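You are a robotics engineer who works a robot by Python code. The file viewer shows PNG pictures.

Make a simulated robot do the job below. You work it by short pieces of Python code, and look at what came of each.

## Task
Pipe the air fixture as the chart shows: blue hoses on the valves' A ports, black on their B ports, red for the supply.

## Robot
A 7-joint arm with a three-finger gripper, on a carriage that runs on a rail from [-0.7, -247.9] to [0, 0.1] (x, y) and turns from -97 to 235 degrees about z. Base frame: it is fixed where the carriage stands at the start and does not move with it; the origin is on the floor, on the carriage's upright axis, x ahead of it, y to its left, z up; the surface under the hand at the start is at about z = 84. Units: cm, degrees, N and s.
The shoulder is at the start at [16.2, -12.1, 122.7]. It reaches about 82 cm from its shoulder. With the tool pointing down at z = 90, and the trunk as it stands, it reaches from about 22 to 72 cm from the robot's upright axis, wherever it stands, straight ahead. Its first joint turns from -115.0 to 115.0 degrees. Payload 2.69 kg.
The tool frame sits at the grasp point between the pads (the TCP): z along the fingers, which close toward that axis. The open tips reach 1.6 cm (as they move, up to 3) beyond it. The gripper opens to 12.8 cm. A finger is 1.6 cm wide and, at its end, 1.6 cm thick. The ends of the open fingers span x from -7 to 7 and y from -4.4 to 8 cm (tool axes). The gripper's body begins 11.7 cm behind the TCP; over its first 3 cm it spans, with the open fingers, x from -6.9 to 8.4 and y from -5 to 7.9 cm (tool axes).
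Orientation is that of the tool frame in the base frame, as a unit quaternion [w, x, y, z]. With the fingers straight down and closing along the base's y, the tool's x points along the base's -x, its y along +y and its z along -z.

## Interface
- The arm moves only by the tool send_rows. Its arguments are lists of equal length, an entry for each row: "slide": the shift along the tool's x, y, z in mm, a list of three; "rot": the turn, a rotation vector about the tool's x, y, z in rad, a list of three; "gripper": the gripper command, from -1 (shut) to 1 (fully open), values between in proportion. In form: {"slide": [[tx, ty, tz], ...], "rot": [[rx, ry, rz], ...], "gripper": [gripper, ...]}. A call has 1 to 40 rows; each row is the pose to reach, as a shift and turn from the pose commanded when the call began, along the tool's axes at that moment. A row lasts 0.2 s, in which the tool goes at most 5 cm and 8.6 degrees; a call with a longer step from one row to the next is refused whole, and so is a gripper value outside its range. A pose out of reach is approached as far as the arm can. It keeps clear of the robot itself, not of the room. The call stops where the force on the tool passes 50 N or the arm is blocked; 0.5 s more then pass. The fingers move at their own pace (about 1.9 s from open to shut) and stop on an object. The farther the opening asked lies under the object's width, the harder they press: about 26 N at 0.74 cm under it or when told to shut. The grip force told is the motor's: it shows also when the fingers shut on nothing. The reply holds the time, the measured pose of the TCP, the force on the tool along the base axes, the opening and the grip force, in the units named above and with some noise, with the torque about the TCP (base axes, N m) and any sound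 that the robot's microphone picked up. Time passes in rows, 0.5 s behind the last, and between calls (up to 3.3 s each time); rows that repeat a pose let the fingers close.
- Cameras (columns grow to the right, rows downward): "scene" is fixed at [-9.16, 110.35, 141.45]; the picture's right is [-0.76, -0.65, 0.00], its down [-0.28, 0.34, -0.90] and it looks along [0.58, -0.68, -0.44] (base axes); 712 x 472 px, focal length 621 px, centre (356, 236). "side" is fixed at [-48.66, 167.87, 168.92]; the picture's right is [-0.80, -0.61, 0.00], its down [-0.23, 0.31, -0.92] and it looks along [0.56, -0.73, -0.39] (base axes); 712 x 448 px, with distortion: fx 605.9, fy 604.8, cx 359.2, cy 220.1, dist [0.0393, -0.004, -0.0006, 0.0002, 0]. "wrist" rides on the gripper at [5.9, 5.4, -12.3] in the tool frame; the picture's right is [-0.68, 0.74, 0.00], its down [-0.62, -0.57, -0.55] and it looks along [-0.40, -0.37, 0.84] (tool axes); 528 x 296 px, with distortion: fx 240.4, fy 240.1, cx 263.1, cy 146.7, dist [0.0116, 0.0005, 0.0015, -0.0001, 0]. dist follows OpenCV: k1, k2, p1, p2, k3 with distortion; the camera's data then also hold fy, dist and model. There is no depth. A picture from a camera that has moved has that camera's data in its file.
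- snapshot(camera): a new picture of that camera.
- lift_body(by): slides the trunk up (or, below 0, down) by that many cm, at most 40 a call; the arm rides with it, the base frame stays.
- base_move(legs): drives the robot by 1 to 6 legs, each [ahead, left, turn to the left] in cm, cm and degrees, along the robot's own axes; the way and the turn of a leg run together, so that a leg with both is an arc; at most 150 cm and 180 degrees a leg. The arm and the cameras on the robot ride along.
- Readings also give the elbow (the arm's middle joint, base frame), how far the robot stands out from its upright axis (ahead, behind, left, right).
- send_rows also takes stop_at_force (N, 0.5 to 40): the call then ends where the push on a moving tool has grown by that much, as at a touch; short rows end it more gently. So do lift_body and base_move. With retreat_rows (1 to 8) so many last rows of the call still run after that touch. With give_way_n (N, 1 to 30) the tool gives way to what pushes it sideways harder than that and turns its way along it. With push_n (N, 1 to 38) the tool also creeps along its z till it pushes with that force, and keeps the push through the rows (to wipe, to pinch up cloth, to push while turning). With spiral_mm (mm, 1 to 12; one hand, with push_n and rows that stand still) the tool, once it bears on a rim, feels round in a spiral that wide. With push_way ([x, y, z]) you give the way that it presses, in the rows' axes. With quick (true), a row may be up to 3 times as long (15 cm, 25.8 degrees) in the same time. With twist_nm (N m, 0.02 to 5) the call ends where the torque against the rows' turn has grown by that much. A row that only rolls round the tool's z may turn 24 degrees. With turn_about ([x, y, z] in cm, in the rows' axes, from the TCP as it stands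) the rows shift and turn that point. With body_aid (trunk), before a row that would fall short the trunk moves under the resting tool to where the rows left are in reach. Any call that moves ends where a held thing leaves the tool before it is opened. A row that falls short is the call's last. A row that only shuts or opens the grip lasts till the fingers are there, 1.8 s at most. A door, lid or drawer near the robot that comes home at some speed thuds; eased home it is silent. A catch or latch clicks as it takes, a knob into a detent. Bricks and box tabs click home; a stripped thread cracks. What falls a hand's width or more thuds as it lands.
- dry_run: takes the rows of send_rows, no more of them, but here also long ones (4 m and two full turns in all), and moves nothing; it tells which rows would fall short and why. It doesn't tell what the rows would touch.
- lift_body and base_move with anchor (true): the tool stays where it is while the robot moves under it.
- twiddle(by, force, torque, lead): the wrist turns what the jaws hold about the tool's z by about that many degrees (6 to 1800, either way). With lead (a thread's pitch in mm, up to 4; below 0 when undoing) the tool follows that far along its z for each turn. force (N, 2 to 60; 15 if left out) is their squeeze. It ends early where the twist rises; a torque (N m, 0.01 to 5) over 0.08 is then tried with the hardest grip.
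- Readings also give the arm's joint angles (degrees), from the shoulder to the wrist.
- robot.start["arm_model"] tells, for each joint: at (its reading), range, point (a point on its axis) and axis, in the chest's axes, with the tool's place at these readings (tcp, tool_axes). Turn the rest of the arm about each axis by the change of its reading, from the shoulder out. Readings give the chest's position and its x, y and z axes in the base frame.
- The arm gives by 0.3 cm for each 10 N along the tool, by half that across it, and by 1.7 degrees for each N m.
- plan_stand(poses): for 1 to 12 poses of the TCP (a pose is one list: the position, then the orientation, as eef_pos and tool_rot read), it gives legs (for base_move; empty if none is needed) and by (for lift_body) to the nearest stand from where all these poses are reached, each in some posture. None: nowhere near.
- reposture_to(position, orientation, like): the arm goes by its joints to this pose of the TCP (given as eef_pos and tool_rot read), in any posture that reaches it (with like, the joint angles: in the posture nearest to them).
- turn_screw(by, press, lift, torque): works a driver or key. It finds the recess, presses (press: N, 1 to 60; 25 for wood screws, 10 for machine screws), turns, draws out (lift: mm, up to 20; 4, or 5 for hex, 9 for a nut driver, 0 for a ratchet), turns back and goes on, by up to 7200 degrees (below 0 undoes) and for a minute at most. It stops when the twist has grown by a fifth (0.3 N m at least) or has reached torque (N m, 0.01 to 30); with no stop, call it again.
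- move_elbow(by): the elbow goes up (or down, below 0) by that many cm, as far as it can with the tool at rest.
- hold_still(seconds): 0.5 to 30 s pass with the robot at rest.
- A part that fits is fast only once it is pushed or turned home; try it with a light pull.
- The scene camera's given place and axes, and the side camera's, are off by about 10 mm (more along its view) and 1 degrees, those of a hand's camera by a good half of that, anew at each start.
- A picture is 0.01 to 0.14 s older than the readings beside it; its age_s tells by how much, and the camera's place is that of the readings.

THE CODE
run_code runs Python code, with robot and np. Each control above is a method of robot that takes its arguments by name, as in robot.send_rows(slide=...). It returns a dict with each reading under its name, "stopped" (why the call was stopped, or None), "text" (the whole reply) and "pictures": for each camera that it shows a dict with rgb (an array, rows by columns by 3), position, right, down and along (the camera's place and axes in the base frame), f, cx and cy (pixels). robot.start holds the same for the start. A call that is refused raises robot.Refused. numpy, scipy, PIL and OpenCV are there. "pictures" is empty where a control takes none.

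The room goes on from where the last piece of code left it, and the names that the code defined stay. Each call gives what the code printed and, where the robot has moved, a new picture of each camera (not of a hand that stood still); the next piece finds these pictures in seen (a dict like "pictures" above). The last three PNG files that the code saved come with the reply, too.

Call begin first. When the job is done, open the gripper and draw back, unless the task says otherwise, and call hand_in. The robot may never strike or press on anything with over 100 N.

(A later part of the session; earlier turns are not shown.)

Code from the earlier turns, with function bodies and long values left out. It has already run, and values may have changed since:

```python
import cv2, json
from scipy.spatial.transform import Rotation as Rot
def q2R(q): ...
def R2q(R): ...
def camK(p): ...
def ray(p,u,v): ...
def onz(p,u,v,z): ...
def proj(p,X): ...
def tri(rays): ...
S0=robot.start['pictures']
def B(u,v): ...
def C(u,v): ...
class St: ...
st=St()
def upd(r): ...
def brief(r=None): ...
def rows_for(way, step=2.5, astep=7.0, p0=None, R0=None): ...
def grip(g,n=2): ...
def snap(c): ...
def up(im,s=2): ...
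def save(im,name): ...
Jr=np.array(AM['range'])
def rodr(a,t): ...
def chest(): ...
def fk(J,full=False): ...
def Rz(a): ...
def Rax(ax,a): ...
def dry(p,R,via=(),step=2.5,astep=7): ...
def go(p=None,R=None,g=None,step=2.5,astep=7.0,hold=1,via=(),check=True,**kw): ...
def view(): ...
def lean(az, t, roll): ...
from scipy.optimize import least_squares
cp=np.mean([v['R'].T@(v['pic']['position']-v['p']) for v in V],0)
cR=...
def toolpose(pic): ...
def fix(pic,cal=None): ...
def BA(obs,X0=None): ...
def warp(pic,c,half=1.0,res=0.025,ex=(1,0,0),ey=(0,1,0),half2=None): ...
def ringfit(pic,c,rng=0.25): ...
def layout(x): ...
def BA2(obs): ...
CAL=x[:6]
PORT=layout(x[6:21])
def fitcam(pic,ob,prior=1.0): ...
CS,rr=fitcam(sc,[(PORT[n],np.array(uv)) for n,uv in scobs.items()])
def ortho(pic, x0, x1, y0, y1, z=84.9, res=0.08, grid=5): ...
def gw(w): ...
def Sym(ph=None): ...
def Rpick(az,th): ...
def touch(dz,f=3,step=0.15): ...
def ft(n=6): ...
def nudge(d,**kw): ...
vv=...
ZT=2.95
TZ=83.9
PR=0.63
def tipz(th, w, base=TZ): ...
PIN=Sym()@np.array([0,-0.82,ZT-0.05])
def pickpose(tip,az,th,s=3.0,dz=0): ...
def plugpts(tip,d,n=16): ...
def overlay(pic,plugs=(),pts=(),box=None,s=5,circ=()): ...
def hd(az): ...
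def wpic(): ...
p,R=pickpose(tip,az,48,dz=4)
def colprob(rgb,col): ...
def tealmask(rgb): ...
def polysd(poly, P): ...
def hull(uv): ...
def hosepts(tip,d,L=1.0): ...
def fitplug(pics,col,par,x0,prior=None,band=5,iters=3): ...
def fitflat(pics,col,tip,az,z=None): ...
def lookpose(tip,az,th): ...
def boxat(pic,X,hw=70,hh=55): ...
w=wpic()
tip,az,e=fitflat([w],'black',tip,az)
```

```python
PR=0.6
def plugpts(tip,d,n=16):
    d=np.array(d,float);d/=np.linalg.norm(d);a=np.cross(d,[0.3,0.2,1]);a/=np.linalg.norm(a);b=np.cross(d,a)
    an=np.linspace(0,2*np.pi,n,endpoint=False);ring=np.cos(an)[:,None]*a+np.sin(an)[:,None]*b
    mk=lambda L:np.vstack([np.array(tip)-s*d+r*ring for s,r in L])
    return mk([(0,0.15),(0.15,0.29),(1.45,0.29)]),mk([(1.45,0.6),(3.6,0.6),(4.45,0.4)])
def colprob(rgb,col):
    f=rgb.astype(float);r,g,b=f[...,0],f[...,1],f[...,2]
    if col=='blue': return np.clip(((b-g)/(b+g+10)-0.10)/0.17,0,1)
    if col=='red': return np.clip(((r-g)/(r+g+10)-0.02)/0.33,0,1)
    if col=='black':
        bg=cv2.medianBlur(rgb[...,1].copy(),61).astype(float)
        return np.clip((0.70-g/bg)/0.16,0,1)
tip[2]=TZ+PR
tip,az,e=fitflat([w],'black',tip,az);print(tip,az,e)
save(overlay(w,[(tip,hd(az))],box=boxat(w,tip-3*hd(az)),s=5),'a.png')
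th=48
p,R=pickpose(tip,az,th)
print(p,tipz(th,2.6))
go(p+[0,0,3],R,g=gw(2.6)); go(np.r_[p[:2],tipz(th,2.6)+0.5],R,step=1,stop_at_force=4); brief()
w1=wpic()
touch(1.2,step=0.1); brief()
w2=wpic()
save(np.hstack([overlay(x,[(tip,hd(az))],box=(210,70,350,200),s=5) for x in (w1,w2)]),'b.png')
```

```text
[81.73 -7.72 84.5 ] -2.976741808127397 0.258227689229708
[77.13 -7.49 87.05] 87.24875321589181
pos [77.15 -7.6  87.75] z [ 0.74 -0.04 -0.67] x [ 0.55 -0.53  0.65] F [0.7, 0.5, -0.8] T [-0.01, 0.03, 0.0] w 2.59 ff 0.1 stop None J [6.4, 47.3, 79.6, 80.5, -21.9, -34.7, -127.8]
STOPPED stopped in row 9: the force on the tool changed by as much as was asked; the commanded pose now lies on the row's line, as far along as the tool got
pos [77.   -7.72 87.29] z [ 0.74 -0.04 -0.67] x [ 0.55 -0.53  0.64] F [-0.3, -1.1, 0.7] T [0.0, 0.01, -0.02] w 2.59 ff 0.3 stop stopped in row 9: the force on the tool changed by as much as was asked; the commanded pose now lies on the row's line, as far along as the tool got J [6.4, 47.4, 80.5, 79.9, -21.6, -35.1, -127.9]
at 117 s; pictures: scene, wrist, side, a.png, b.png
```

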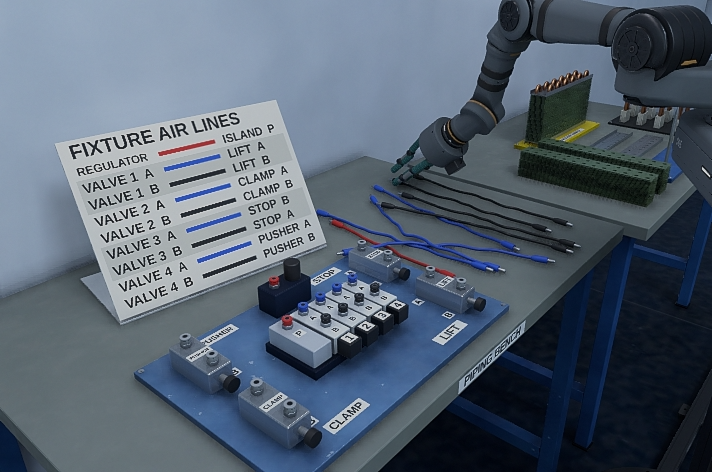

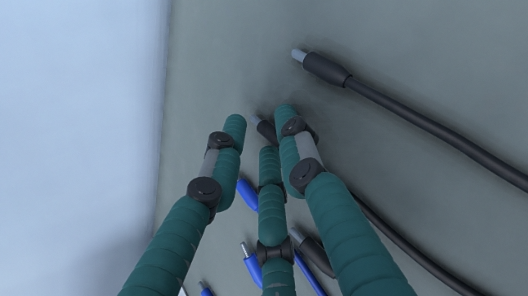

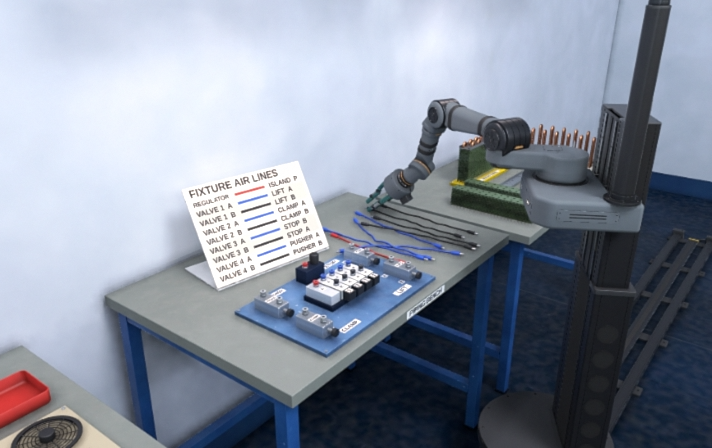

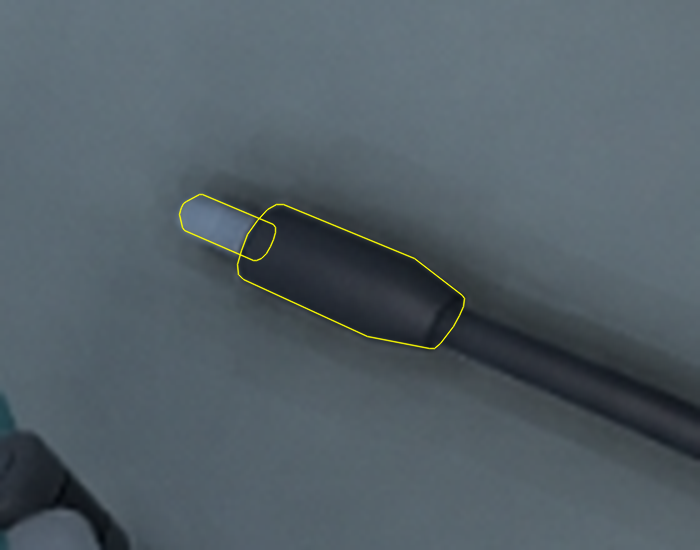

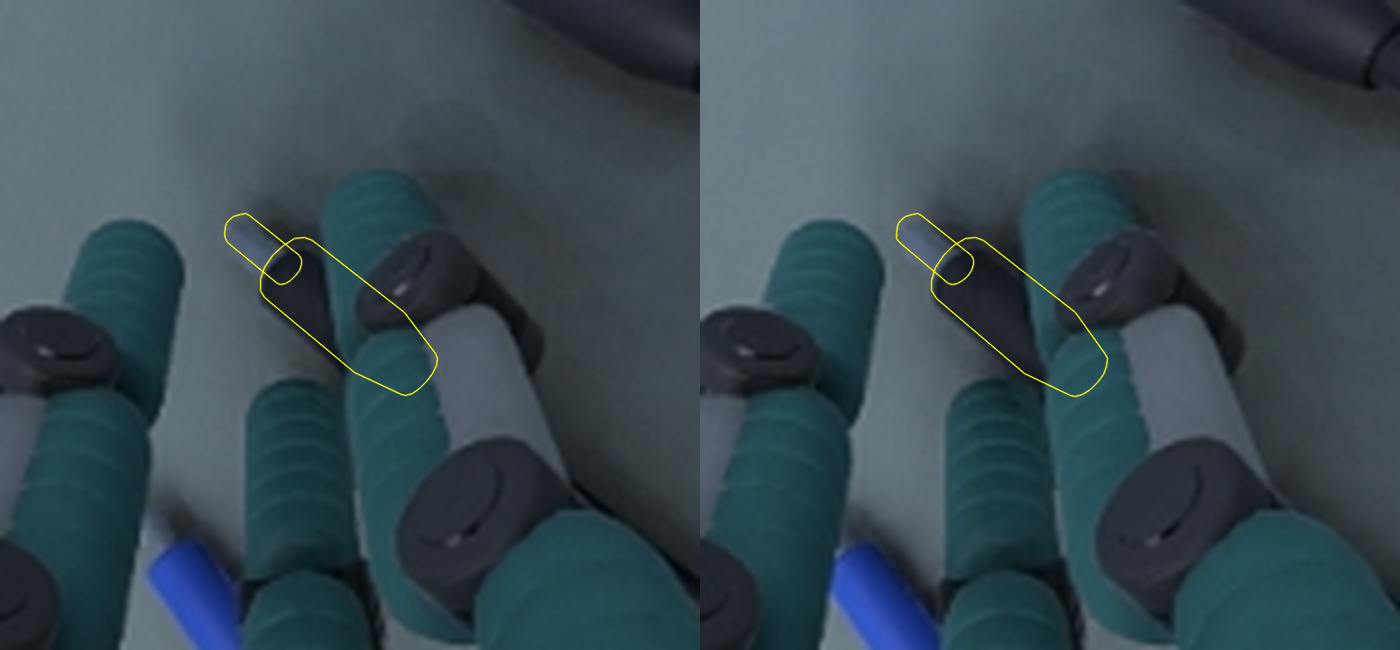

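```python
nudge([0.1,0.2,-0.15]); brief()
r=grip(-1,3); brief(); w1=wpic()
go(st.p+[0,0,3],step=0.6); brief(); w2=wpic()
go(st.p+[-3,0,7],step=1.5); brief(); w3=wpic()
def inhand(pic,tipT,dT):
    p,R=toolpose_raw(pic); return p+R@tipT,R@dT
def toolpose_raw(pic):
    Rc=np.array([pic['right'],pic['down'],pic['along']]).T@Rot.from_rotvec(CAL[3:]).as_matrix().T
    pos=pic['position']-Rc@CAL[:3]; R=Rot.from_matrix(Rc@cR.T).as_matrix(); return pos-R@cp,R
def dT(th): t=np.radians(th); return Sym()@np.array([0,np.cos(t),np.sin(t)])
save(np.hstack([overlay(x,[inhand(x,PIN+3*dT(th),dT(th))],box=(220,80,330,190),s=5) for x in (w1,w2,w3)]),'b.png')
```

```text
pos [77.08 -7.67 87.39] z [ 0.74 -0.04 -0.67] x [ 0.55 -0.53  0.65] F [-2.6, -1.2, 4.2] T [-0.04, 0.01, -0.04] w 2.59 ff 0.1 stop None J [6.2, 47.4, 80.7, 79.6, -21.2, -35.0, -128.2]
pos [77.23 -7.51 87.16] z [ 0.74 -0.04 -0.67] x [ 0.56 -0.52  0.65] F [0.9, 0.1, -0.3] T [0.05, -0.04, 0.0] w 1.65 ff 25.8 stop None J [6.5, 47.0, 80.8, 79.5, -21.8, -35.0, -128.0]
pos [77.23 -7.39 90.11] z [ 0.74 -0.04 -0.67] x [ 0.56 -0.52  0.65] F [0.3, -0.2, 0.3] T [0.01, -0.01, -0.02] w 1.65 ff 26.3 stop None J [5.7, 48.1, 75.3, 84.0, -23.5, -34.0, -127.0]
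pos [74.14 -7.56 97.16] z [ 0.74 -0.04 -0.67] x [ 0.56 -0.52  0.65] F [0.0, -0.8, 0.0] T [0.01, 0.03, 0.01] w 1.65 ff 25.3 stop None J [2.4, 54.2, 60.9, 98.7, -26.9, -35.0, -125.4]
at 122 s; pictures: scene, wrist, side, b.png
```

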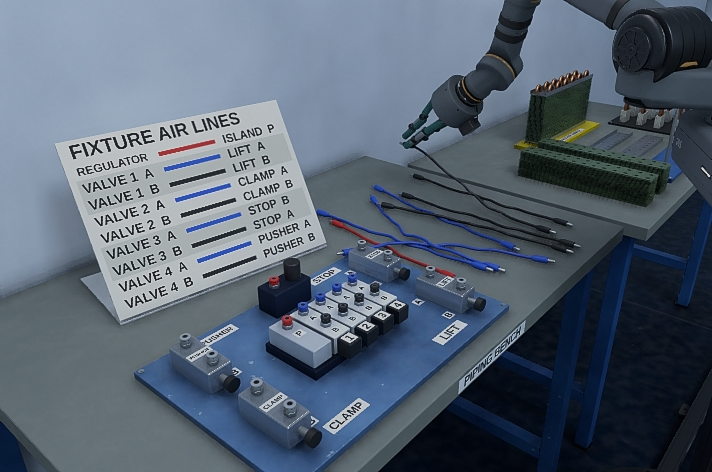

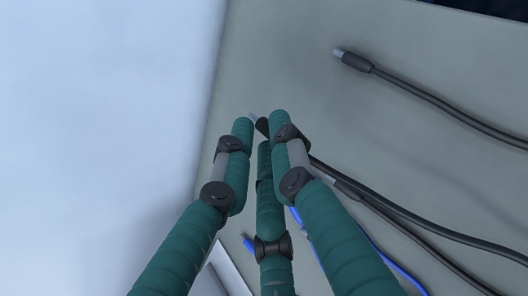

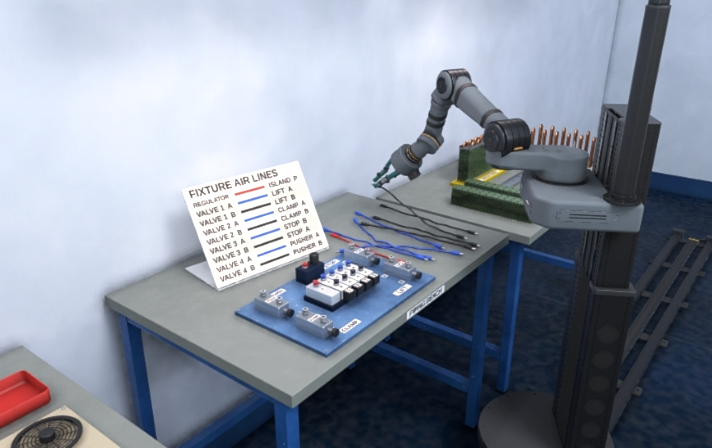

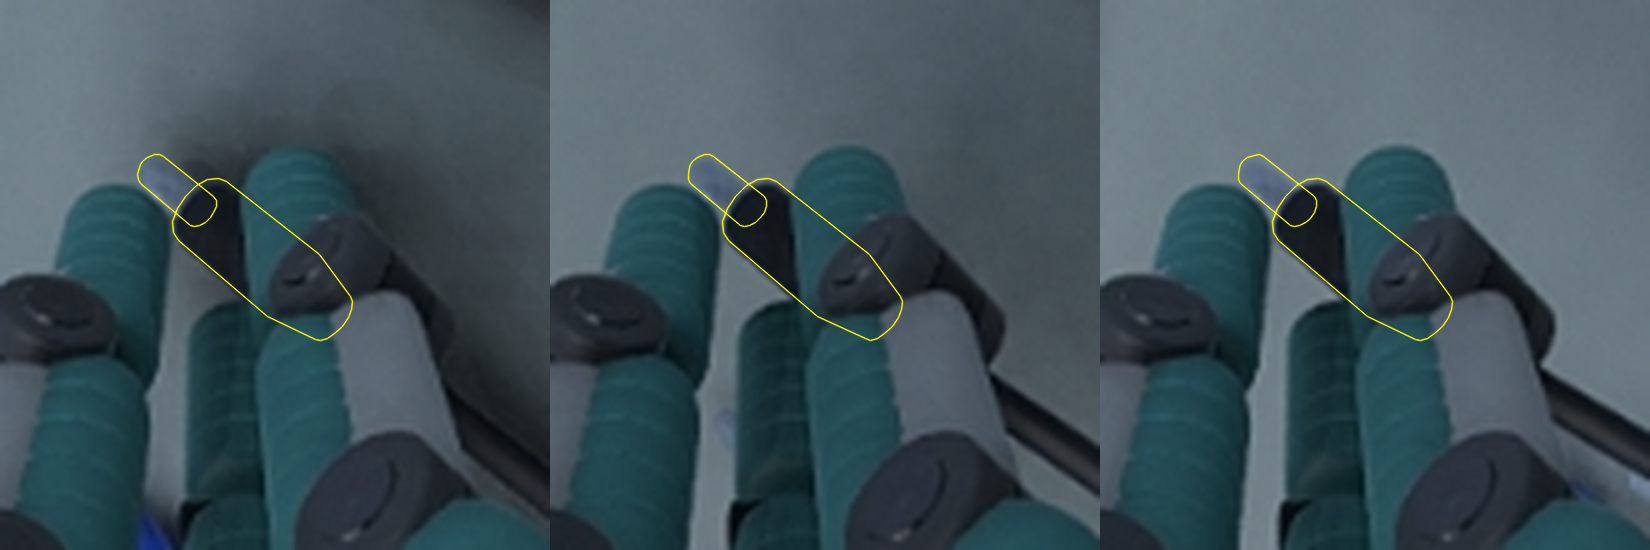

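```python
def Rins(azw,th):
    t=np.radians(th);h=hd(azw);u=np.array([0,0,1.])
    z=-u*np.sin(t)-h*np.cos(t);y=-u*np.cos(t)+h*np.sin(t)
    return np.array([np.cross(y,z),y,z]).T@Sym().T
print(Rins(180,48)@dT(48))
go([58,-5,122],step=2.5,via=[([68,-7,108],None)]); brief()
go([54,0,131],step=2); brief()
w=wpic()
save(overlay(w,[inhand(w,PIN+3*dT(th),dT(th))],box=(220,80,330,190),s=5),'b.png')
```

```text
[-0. -0. -1.]
pos [ 58.16  -4.95 122.  ] z [ 0.74 -0.04 -0.67] x [ 0.56 -0.52  0.65] F [1.1, -0.2, -0.9] T [0.02, 0.02, 0.01] w 1.65 ff 25.8 stop None J [16.2, 47.0, -5.4, 139.5, -88.3, -25.2, -69.9]
pos [ 53.84  -0.12 131.02] z [ 0.74 -0.04 -0.67] x [ 0.55 -0.53  0.65] F [-0.4, 0.2, 0.5] T [-0.01, -0.02, -0.01] w 1.65 ff 25.8 stop None J [-8.6, 76.2, -14.0, 124.0, -124.1, -41.9, -22.6]
at 131 s; pictures: scene, wrist, side, b.png
```

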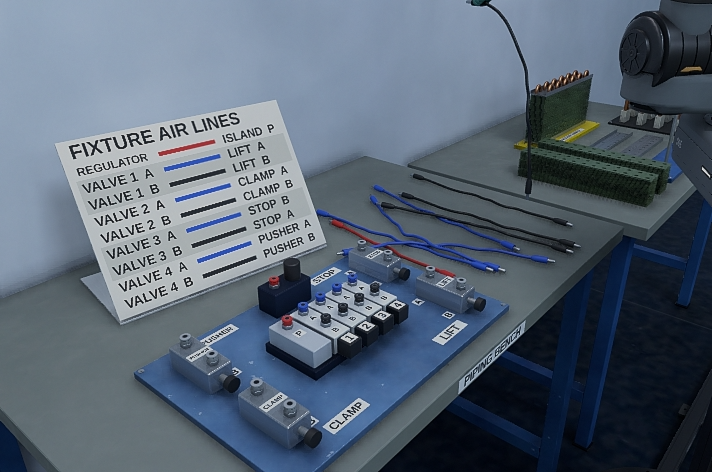

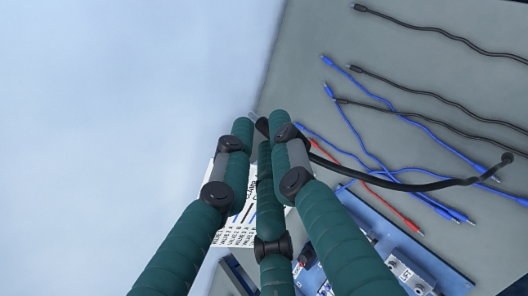

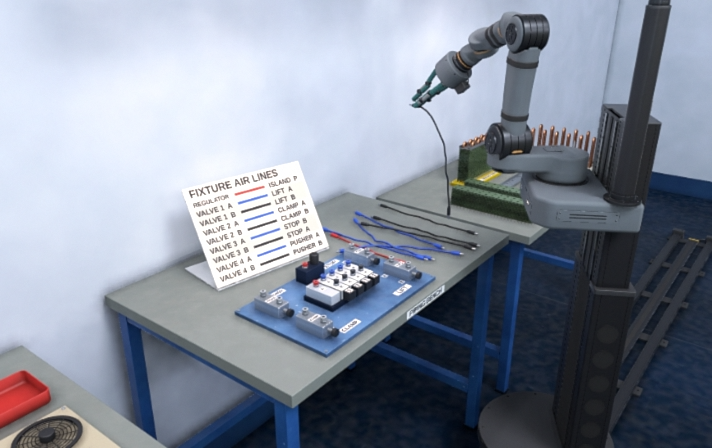

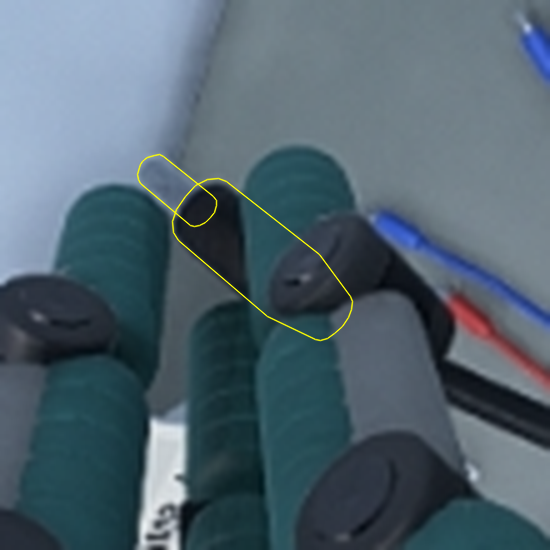

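```python
def Rgen(az,al,th):
    # plug points toward az, al degrees below level; tool on the upper side at 90-th from the plug's axis
    return Rpick(az,th-al)
def drypath(way,step=2.5,astep=7):
    rows=rows_for([(p,R,st.g) for p,R in way],step,astep)
    n=len(rows['slide'])
    if n>40:
        idx=np.unique(np.round(np.linspace(0,n-1,40)).astype(int)); rows={k:[v[i] for i in idx] for k,v in rows.items()}
    return robot.dry_run(**rows)['text']
def path(way,step=2.5,astep=7,check=True,hold=1,**kw):
    if check:
        t=drypath(way,step,astep)
        if 'every row is in reach' not in t: raise Exception('DRY: '+t)
    # absolute rows, sent in pieces against the commanded pose
    p0,R0=st.p.copy(),st.R.copy(); rows=rows_for([(p,R,st.g) for p,R in way],step,astep)
    P=[p0+R0@np.array(s)/10 for s in rows['slide']]; Rs=[R0@Rot.from_rotvec(r).as_matrix() for r in rows['rot']]
    i=0
    while i<len(P):
        j=i
        while j<len(P) and j-i<38 and np.degrees(np.linalg.norm(Rot.from_matrix(R0.T@Rs[j]).as_rotvec()))<165: j+=1
        sl=[(R0.T@(P[k]-p0)*10).tolist() for k in range(i,j)]; ro=[Rot.from_matrix(R0.T@Rs[k]).as_rotvec().tolist() for k in range(i,j)]
        if j==len(P): sl+=[sl[-1]]*hold; ro+=[ro[-1]]*hold
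        r=upd(robot.send_rows(slide=sl,rot=ro,gripper=[st.g]*len(sl),**kw))
        if r['stopped']: print('STOPPED',r['stopped']); return r
        if 'short' in r['text']: print(r['text']); return r
        p0,R0=P[j-1],Rs[j-1]; i=j
    return r
print(np.allclose(Rgen(0,90,48),Rins(0,48)))
for sg in (1,-1):
  for z,al in [(124,48),(124,30),(128,40)]:
    way=[([52,5,z],Rgen(0,al,48))]+[([52,5,z],Rgen(sg*a,al+(75-al)*(a/180)**2,48)) for a in (45,90,135,180)]
    print(sg,z,al,drypath(way))
for sg in (1,-1):
    way=[([58,5,128],st.R@Rz(sg*a)) for a in (45,90,135,180)]
    print(sg,drypath(way))
```

```text
True
1 124 48 would fall short: row 35 (row 35: joint 5 at its end (1 is at the shoulder); short by 0.3 cm and 110.0 degrees; another posture of the arm reaches the last pose; with body_aid the robot looks for a place from which the rows are in reach)
1 124 30 would fall short: row 33 (row 33: joint 5 at its end (1 is at the shoulder); short by 0.0 cm and 109.0 degrees; another posture of the arm reaches the last pose; with body_aid the robot looks for a place from which the rows are in reach)
1 128 40 would fall short: row 34 (row 34: joint 5 at its end (1 is at the shoulder); short by 0.2 cm and 110.0 degrees; another posture of the arm reaches the last pose; with body_aid the robot looks for a place from which the rows are in reach)
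-1 124 48 would fall short: row 33, 34, 35 (row 33: joint 7 at its end (1 is at the shoulder); short by 0.3 cm and 6.0 degrees; another posture of the arm reaches the last pose; with body_aid the robot looks for a place from which the rows are in reach)
-1 124 30 would fall short: row 28, 29, 30, 31, 32, 33 (row 28: joint 7 at its end (1 is at the shoulder); short by 0.2 cm and 8.0 degrees; another posture of the arm reaches the last pose; with body_aid the robot looks for a place from which the rows are in reach)
-1 128 40 would fall short: row 28, 29, 30, 31, 32, 33, 34 (row 28: joint 7 at its end (1 is at the shoulder); short by 0.1 cm and 7.0 degrees; another posture of the arm reaches the last pose; with body_aid the robot looks for a place from which the rows are in reach)
1 every row is in reach
-1 every row is in reach
at 132 s; pictures: scene, wrist, side
```

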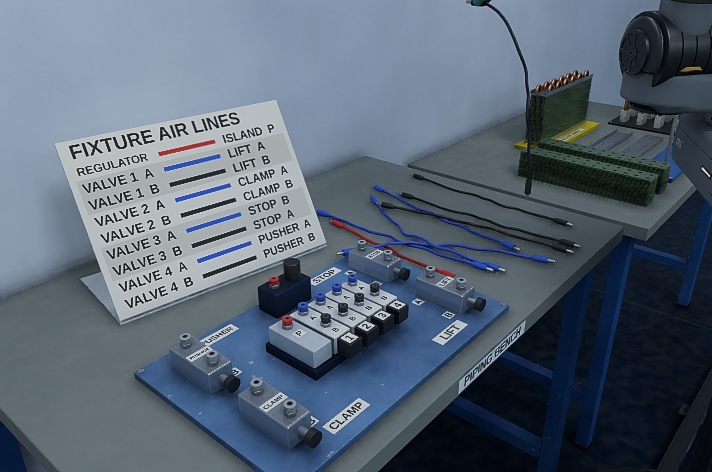

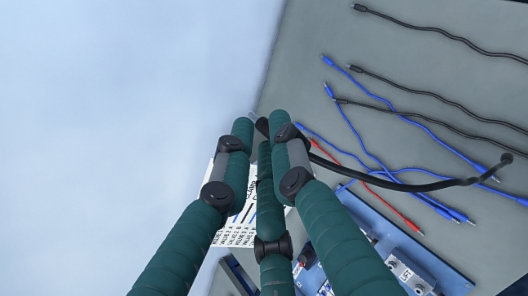

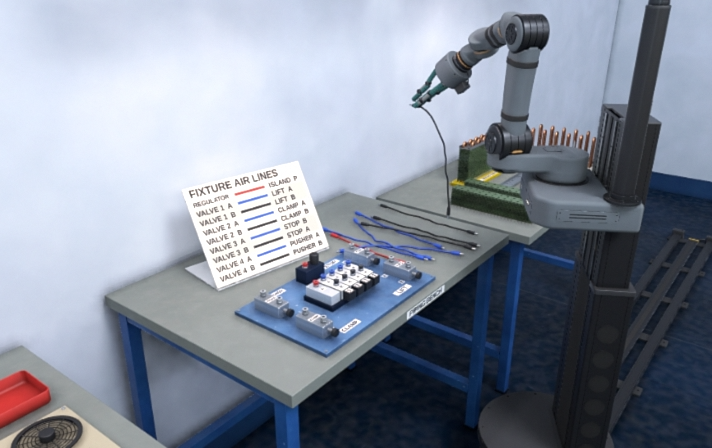

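```python
R0=st.R.copy()
path([([58,-5,128],R0@Rz(a)) for a in (45,90,135,160)],astep=6); brief()
save(up(snap('side')['rgb'][0:280,330:620],3),'a.png')
def tilt(R,az,t): # lean the plug's rear (hose exit) toward az
    return Rax(hd(az+90),t)@R
path([([58,-7,124],tilt(Rins(180,48),45,20)),([57,-8,120],tilt(Rins(180,48),0,20))],astep=4); brief()
robot.hold_still(seconds=2)
w=wpic()
save(overlay(w,[inhand(w,PIN+3*dT(th),dT(th))],box=(220,80,330,190),s=5),'b.png')
```

```text
pos [ 58.01  -4.9  128.08] z [ 0.74 -0.04 -0.67] x [-0.65  0.2  -0.73] F [0.2, 0.2, -1.2] T [-0.01, 0.02, 0.03] w 1.65 ff 25.2 stop None J [-4.5, 74.4, -2.1, 120.0, -115.2, -37.9, 123.0]
Traceback (most recent call last):
  File "code23", line 7, in <module>
    path([([58,-7,124],tilt(Rins(180,48),45,20)),([57,-8,120],tilt(Rins(180,48),0,20))],astep=4); brief()
    ~~~~^^^^^^^^^^^^^^^^^^^^^^^^^^^^^^^^^^^^^^^^^^^^^^^^^^^^^^^^^^^^^^^^^^^^^^^^^^^^^^^^^^^^^^^^
  File "code22", line 14, in path
    if 'every row is in reach' not in t: raise Exception('DRY: '+t)
                                         ^^^^^^^^^^^^^^^^^^^^^^^^^^
Exception: DRY: would fall short: row 6, 7, 8, 9, 10 (row 6: joint 7 at its end (1 is at the shoulder); short by 1.0 cm and 5.0 degrees; another posture of the arm reaches the last pose; with body_aid the robot looks for a place from which the rows are in reach)
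at 139 s; pictures: scene, wrist, side, a.png
```

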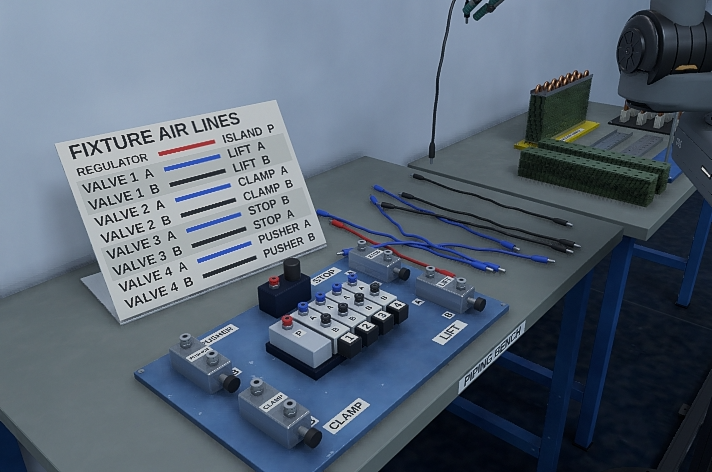

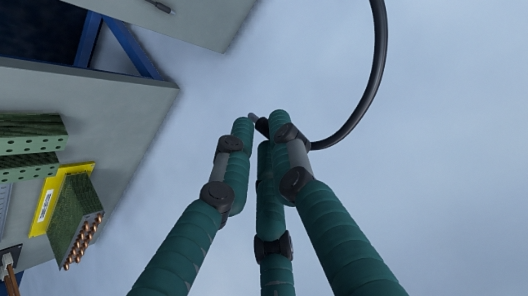

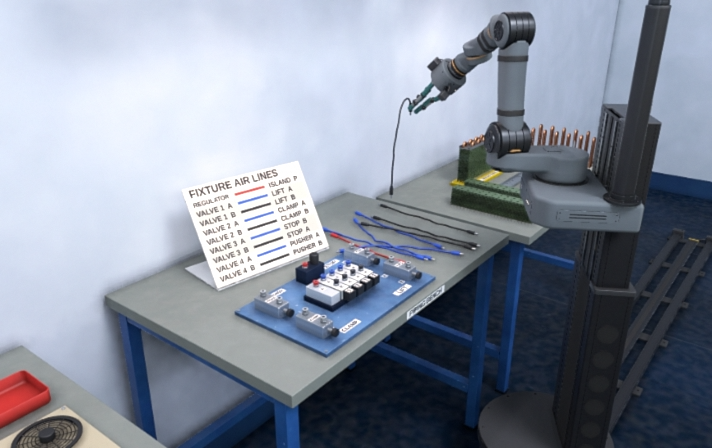

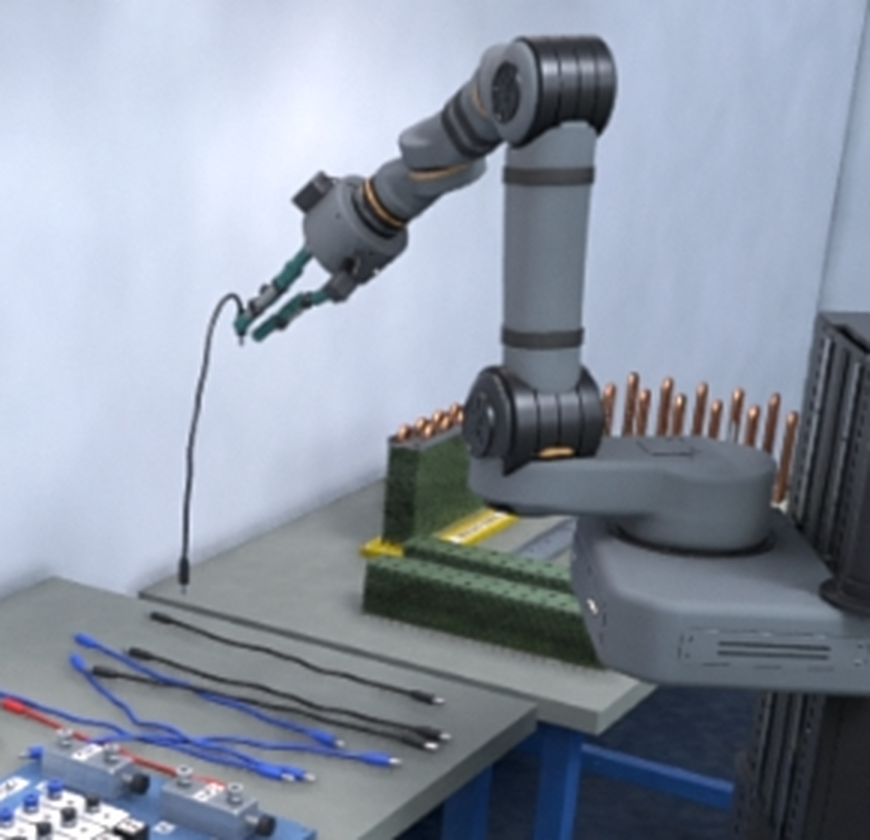

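```python
def ik(p,R,J0,it=60,wts=None):
    J=np.array(J0,float)
    for k in range(it):
        pp,RR,P,A=fk(J,True)
        e=np.r_[p-pp,20*Rot.from_matrix(R@RR.T).as_rotvec()]
        if np.abs(e).max()<0.01: break
        Jm=np.r_[np.cross(A,pp-P).T,20*A.T]
        dq=np.degrees(Jm.T@np.linalg.solve(Jm@Jm.T+0.3*np.eye(6),e)); dq*=min(1,15/np.abs(dq).max())
        J=np.clip(J+dq,Jr[:,0],Jr[:,1])
    return J,np.abs(e).max()
def sols(p,R,n=40):
    rng=np.random.default_rng(0);out=[]
    for k in range(n):
        J,e=ik(np.array(p,float),R,[rng.uniform(-60,60),rng.uniform(-60,60),50,80,rng.uniform(-160,160),rng.uniform(-90,90),rng.uniform(-160,160)])
        if e<0.05: out.append(J)
    return np.array(sorted(out,key=lambda j:(j[5]>0,j[0])))
print(sols([55,32,93],Rins(210,48),16))
print(drypath([([58,-8,112],st.R)]))
path([([58,-8,116],st.R)]);brief()
```

```text
[[ -42.77   63.89   59.28  122.14   -6.82  -50.47   42.53]
 [  15.39  -25.43   59.11  134.94   26.34  -65.5    50.9 ]
 [  30.46  -47.95   58.89  129.04   31.23  -57.93   48.69]
 [  32.48  -50.75   58.91  128.01   31.8   -56.74   48.07]
 [  47.82  -70.18   59.69  118.7    35.88  -47.14   41.37]
 [  64.1   -87.94   61.97  106.51   41.03  -36.88   30.48]
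 [  77.08 -100.51   64.85   95.48   47.18  -29.05   18.6 ]
 [ 107.36 -126.39   75.03   65.52   89.99  -14.97  -37.61]
 [-109.56  127.97   75.91   63.21   85.19   13.73  -75.56]
 [ -43.64   64.94   59.33  121.57  146.44   49.9  -163.56]
 [ -23.97   38.34   58.91  132.05  151.74   61.66 -169.91]
 [  55.07  -78.41   60.51  113.5  -164.     42.51 -165.06]
 [  89.08 -111.24   68.3    84.36 -134.45   22.34  172.  ]]
every row is in reach
pos [ 58.05  -7.97 115.98] z [ 0.75 -0.04 -0.67] x [-0.65  0.2  -0.74] F [-0.1, 0.2, 0.3] T [-0.03, 0.01, 0.0] w 1.65 ff 25.6 stop None J [-12.8, 88.3, 18.9, 125.3, -74.3, -35.0, 69.9]
at 144 s; pictures: scene, wrist, side
```

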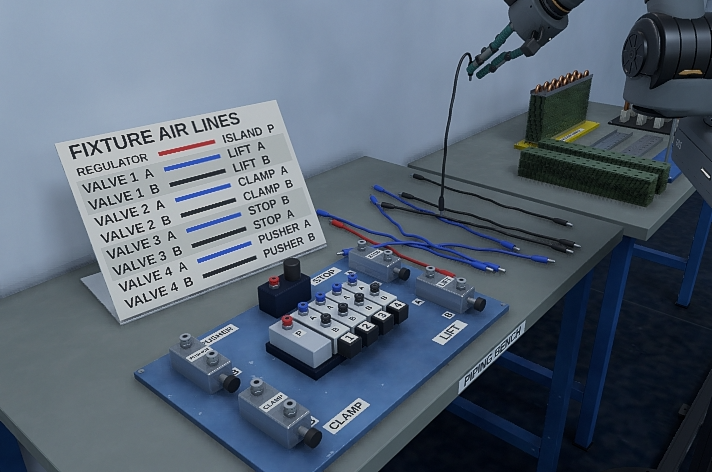

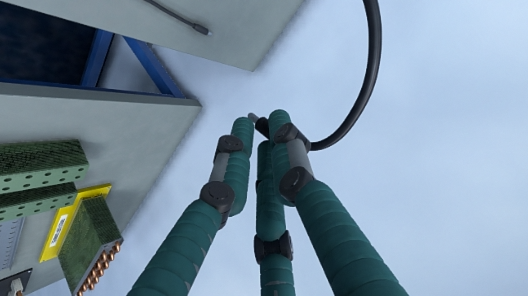

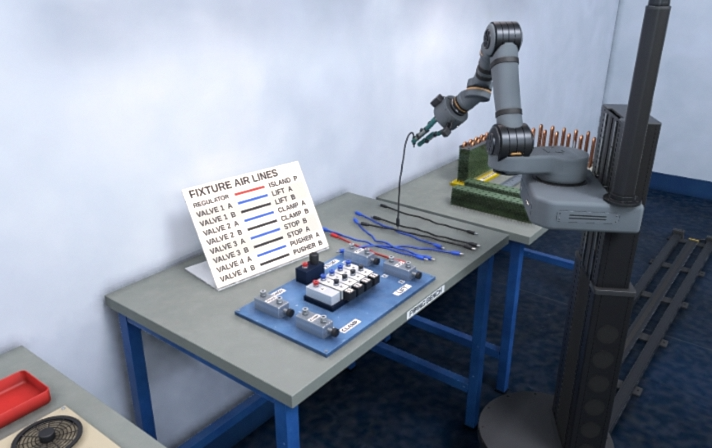

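```python
sd0=S0['side']
save(overlay(sd0,pts=list(PORT.values()),box=(240,230,440,350),s=7),'a.png')
path([([60,-9,121],st.R)]);brief()
path([([66,-10,120],tilt(Rins(180,48),-20,22))],astep=4);brief()
robot.hold_still(seconds=1.5)
save(up(snap('scene')['rgb'][0:260,320:620],3),'b.png')
```

```text
pos [ 59.78  -8.96 120.85] z [ 0.74 -0.04 -0.67] x [-0.65  0.2  -0.73] F [0.4, 0.9, 0.1] T [0.01, -0.06, 0.02] w 1.65 ff 25.8 stop None J [-2.8, 76.4, 11.1, 121.8, -93.2, -34.1, 92.6]
pos [ 66.07 -10.12 119.88] z [ 0.36  0.11 -0.93] x [-0.79  0.56 -0.25] F [0.7, 0.1, -1.1] T [0.0, 0.04, 0.04] w 1.59 ff 25.2 stop None J [79.7, -43.3, 29.8, 75.6, -6.7, 63.5, 5.2]
at 155 s; pictures: scene, wrist, side, a.png, b.png
```

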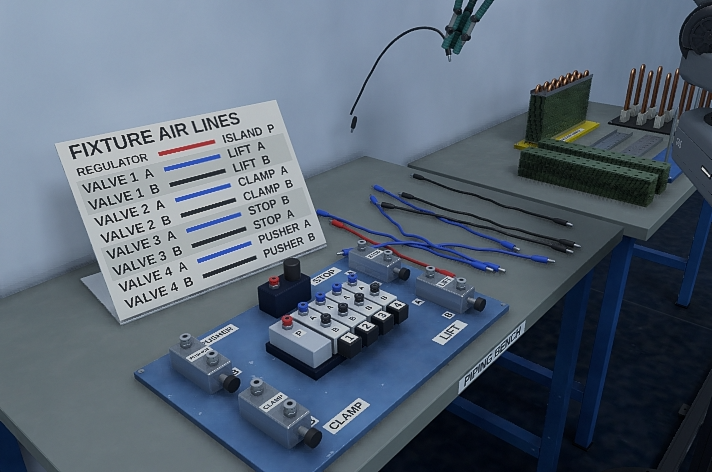

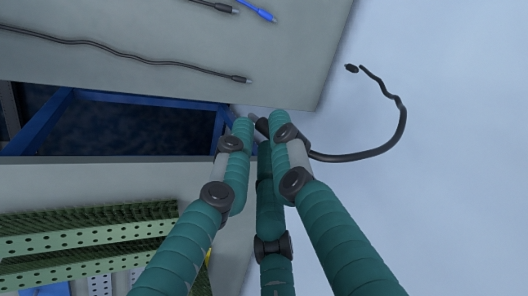

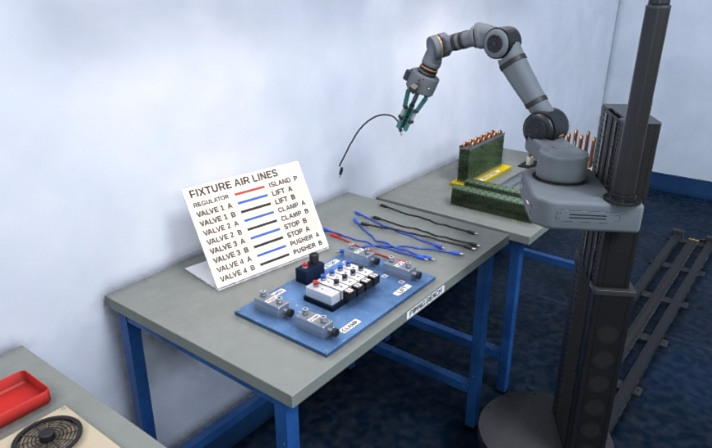

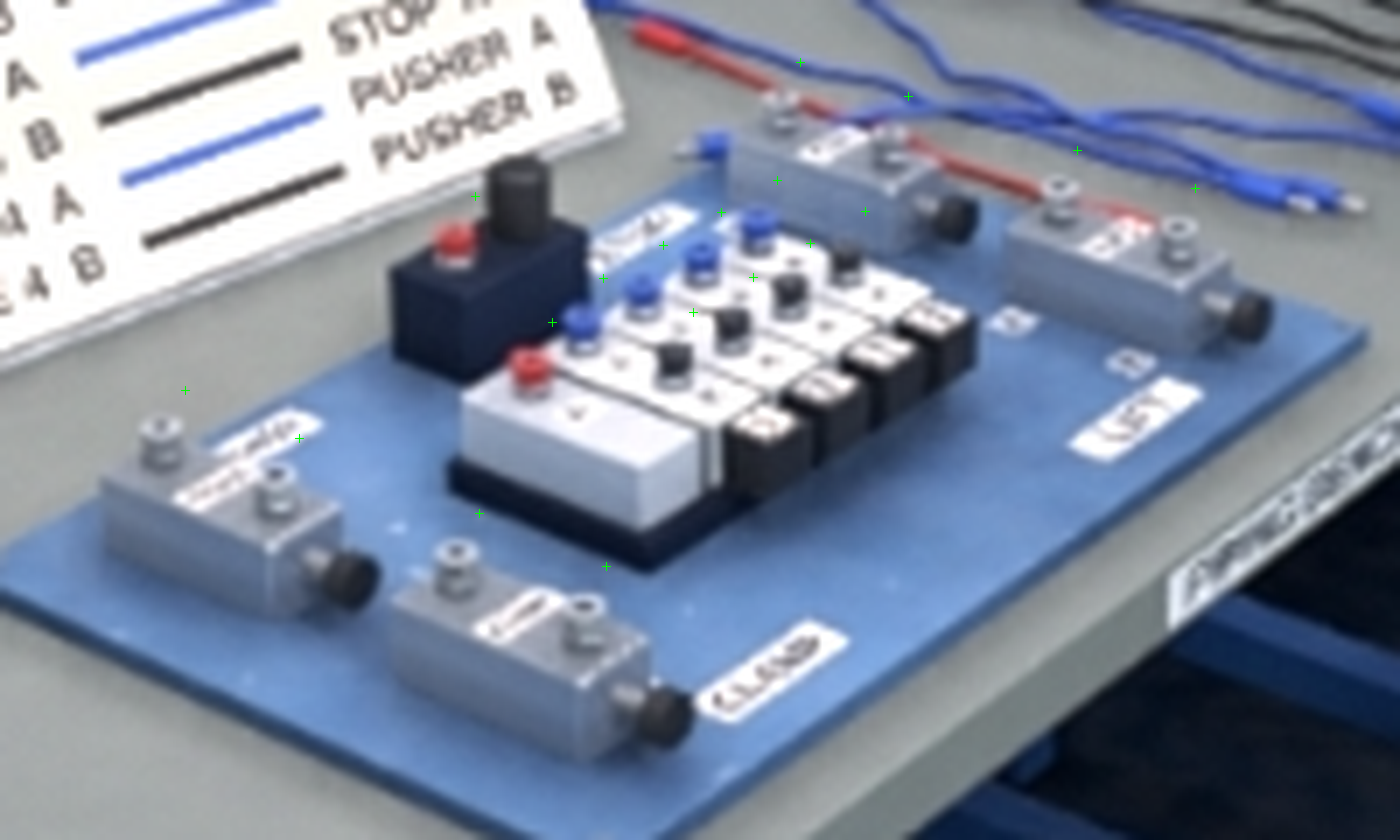

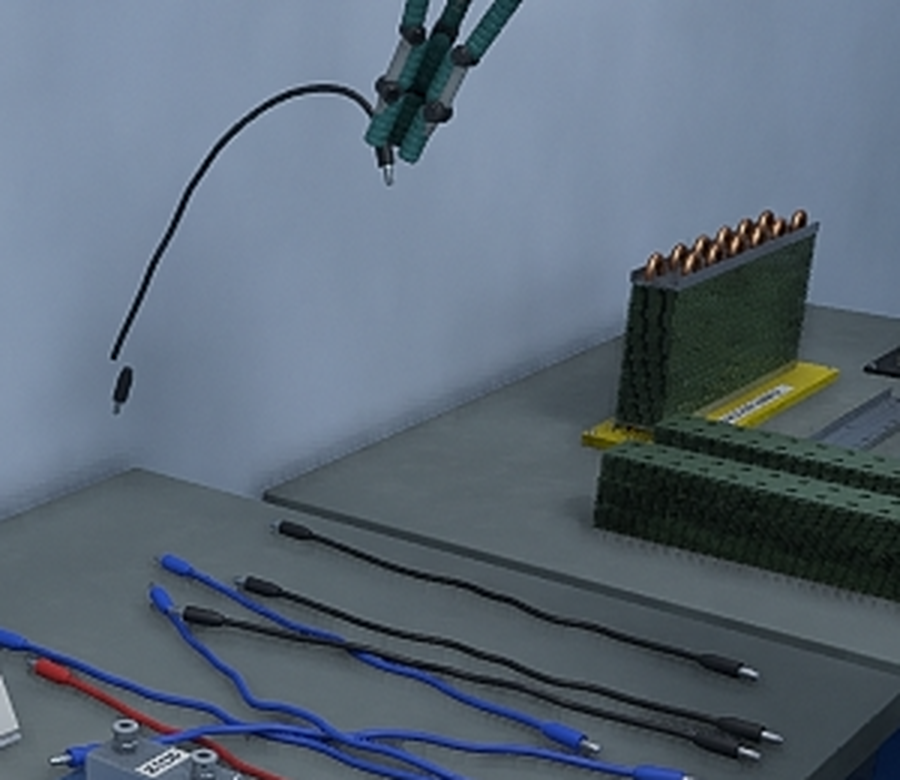

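```python
def Z(u,v): return np.array([240+(u+.5)/7-.5,230+(v+.5)/7-.5])
sdobs=dict(UA=Z(160,425),UB=Z(275,474),CA=Z(456,549),CB=Z(584,602),SA=Z(783,96),SB=Z(891,131),LA=Z(1059,185),LB=Z(1178,225),P=Z(530,356),REG=Z(455,230),A1=Z(582,312),A4=Z(758,215),B1=Z(673,347),B4=Z(845,247))
CD,rr=fitcam(sd0,[(PORT[n],uv) for n,uv in sdobs.items()]);print(CD,np.abs(rr).max())
def spic(): return fix(snap('scene'),CS)
def dpic(): return fix(snap('side'),CD)
ims=[]
for k in range(6):
    r=upd(robot.hold_still(seconds=1.0+0.13*k)); ims.append(snap('scene')['rgb'][0:260,320:560]); print(r['time_s'],r['width'])
save(up(np.vstack([np.hstack(ims[:3]),np.hstack(ims[3:])]),2),'a.png')
w=wpic()
save(overlay(w,[inhand(w,PIN+3*dT(th),dT(th))],box=(220,80,330,190),s=5),'b.png')
```

```text
[ 0.41  0.2   0.73  0.01  0.   -0.  ] 0.23245009418781137
159.8 1.59
161.2 1.59
162.5 1.59
163.9 1.59
165.4 1.59
167.0 1.59
at 167 s; pictures: scene, wrist, side, a.png, b.png
```

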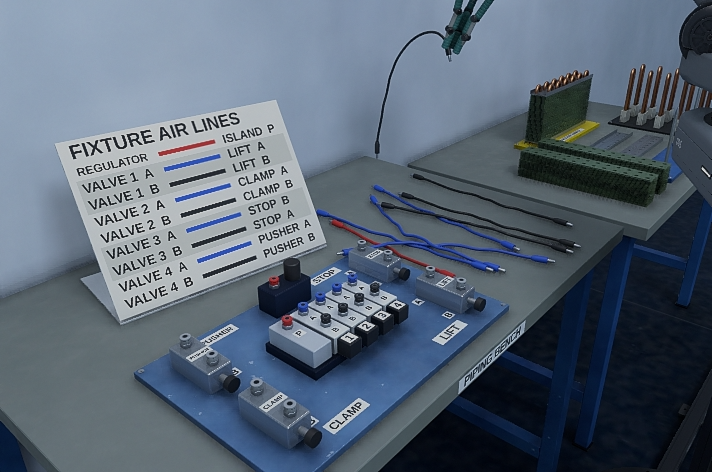

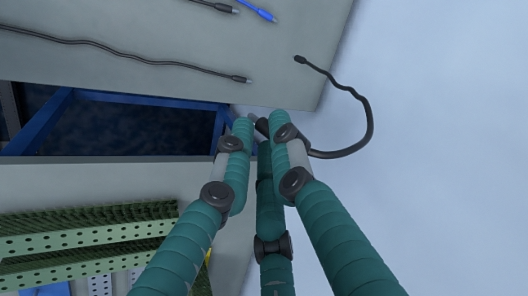

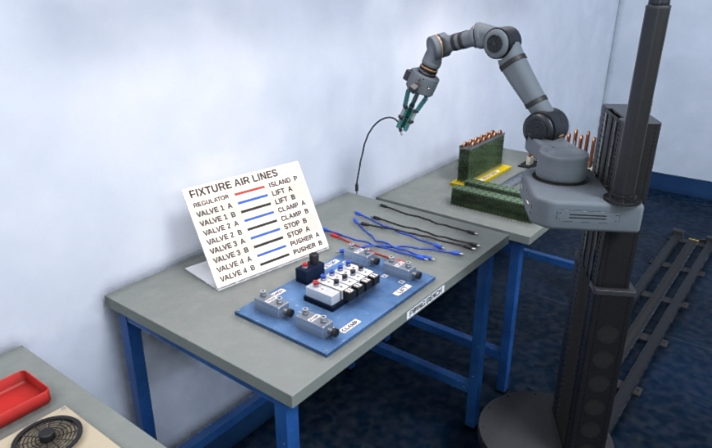

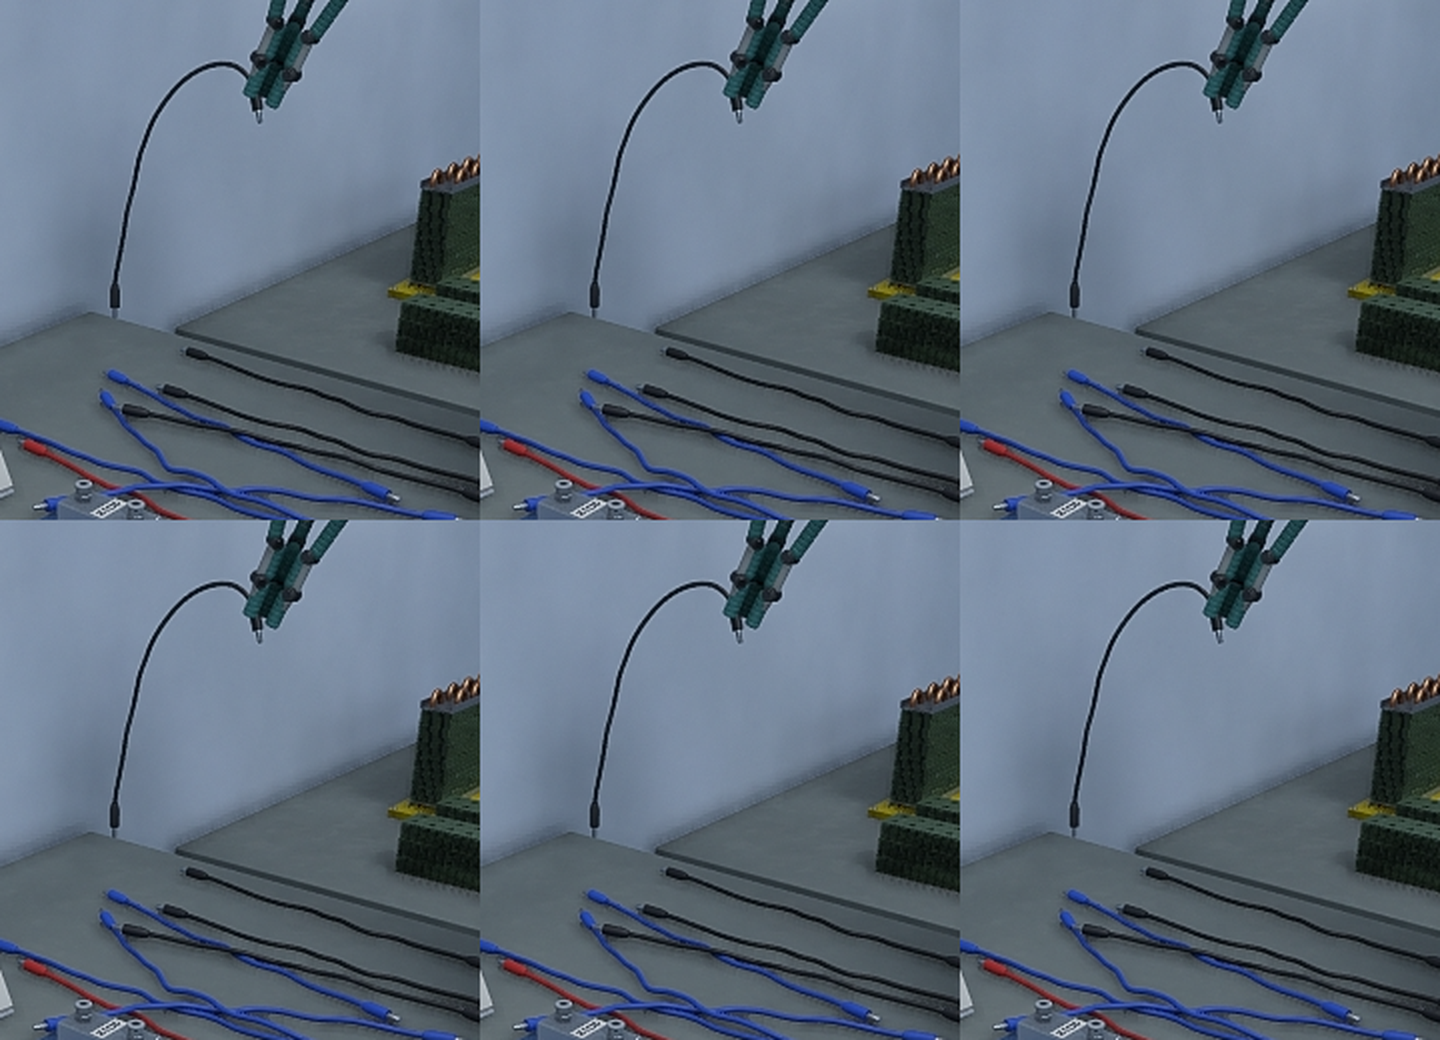

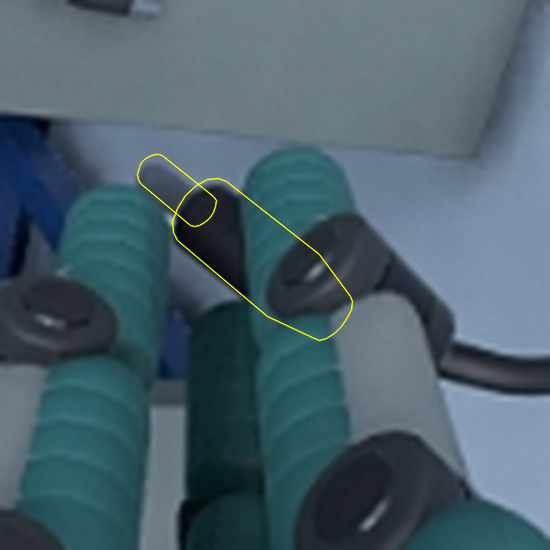

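```python
s=spic();d_=dpic();w=wpic()
print(tri([ray(s,377,158),ray(d_,356.5,195),ray(w,294,57)]))
path([([66,-9,111],st.R),([62,-9,102],tilt(Rins(180,48),-10,10)),([58,-9,95],Rins(180,48))],step=1.5,astep=3);brief()
upd(robot.hold_still(seconds=1.5))
save(up(snap('scene')['rgb'][60:260,320:620],4),'a.png')
```

```text
(array([84.92, -6.81, 89.33]), [0.2153958654379138, 0.2532065437935699, 0.23748198635753767])
pos [58.1  -9.01 95.02] z [ 0.67 -0.   -0.74] x [-0.65  0.5  -0.58] F [-0.1, -0.5, -0.4] T [-0.01, -0.02, 0.02] w 1.59 ff 26.1 stop None J [108.7, -84.7, 61.3, 116.6, 19.1, -46.2, 41.2]
at 173 s; pictures: scene, wrist, side, a.png
```

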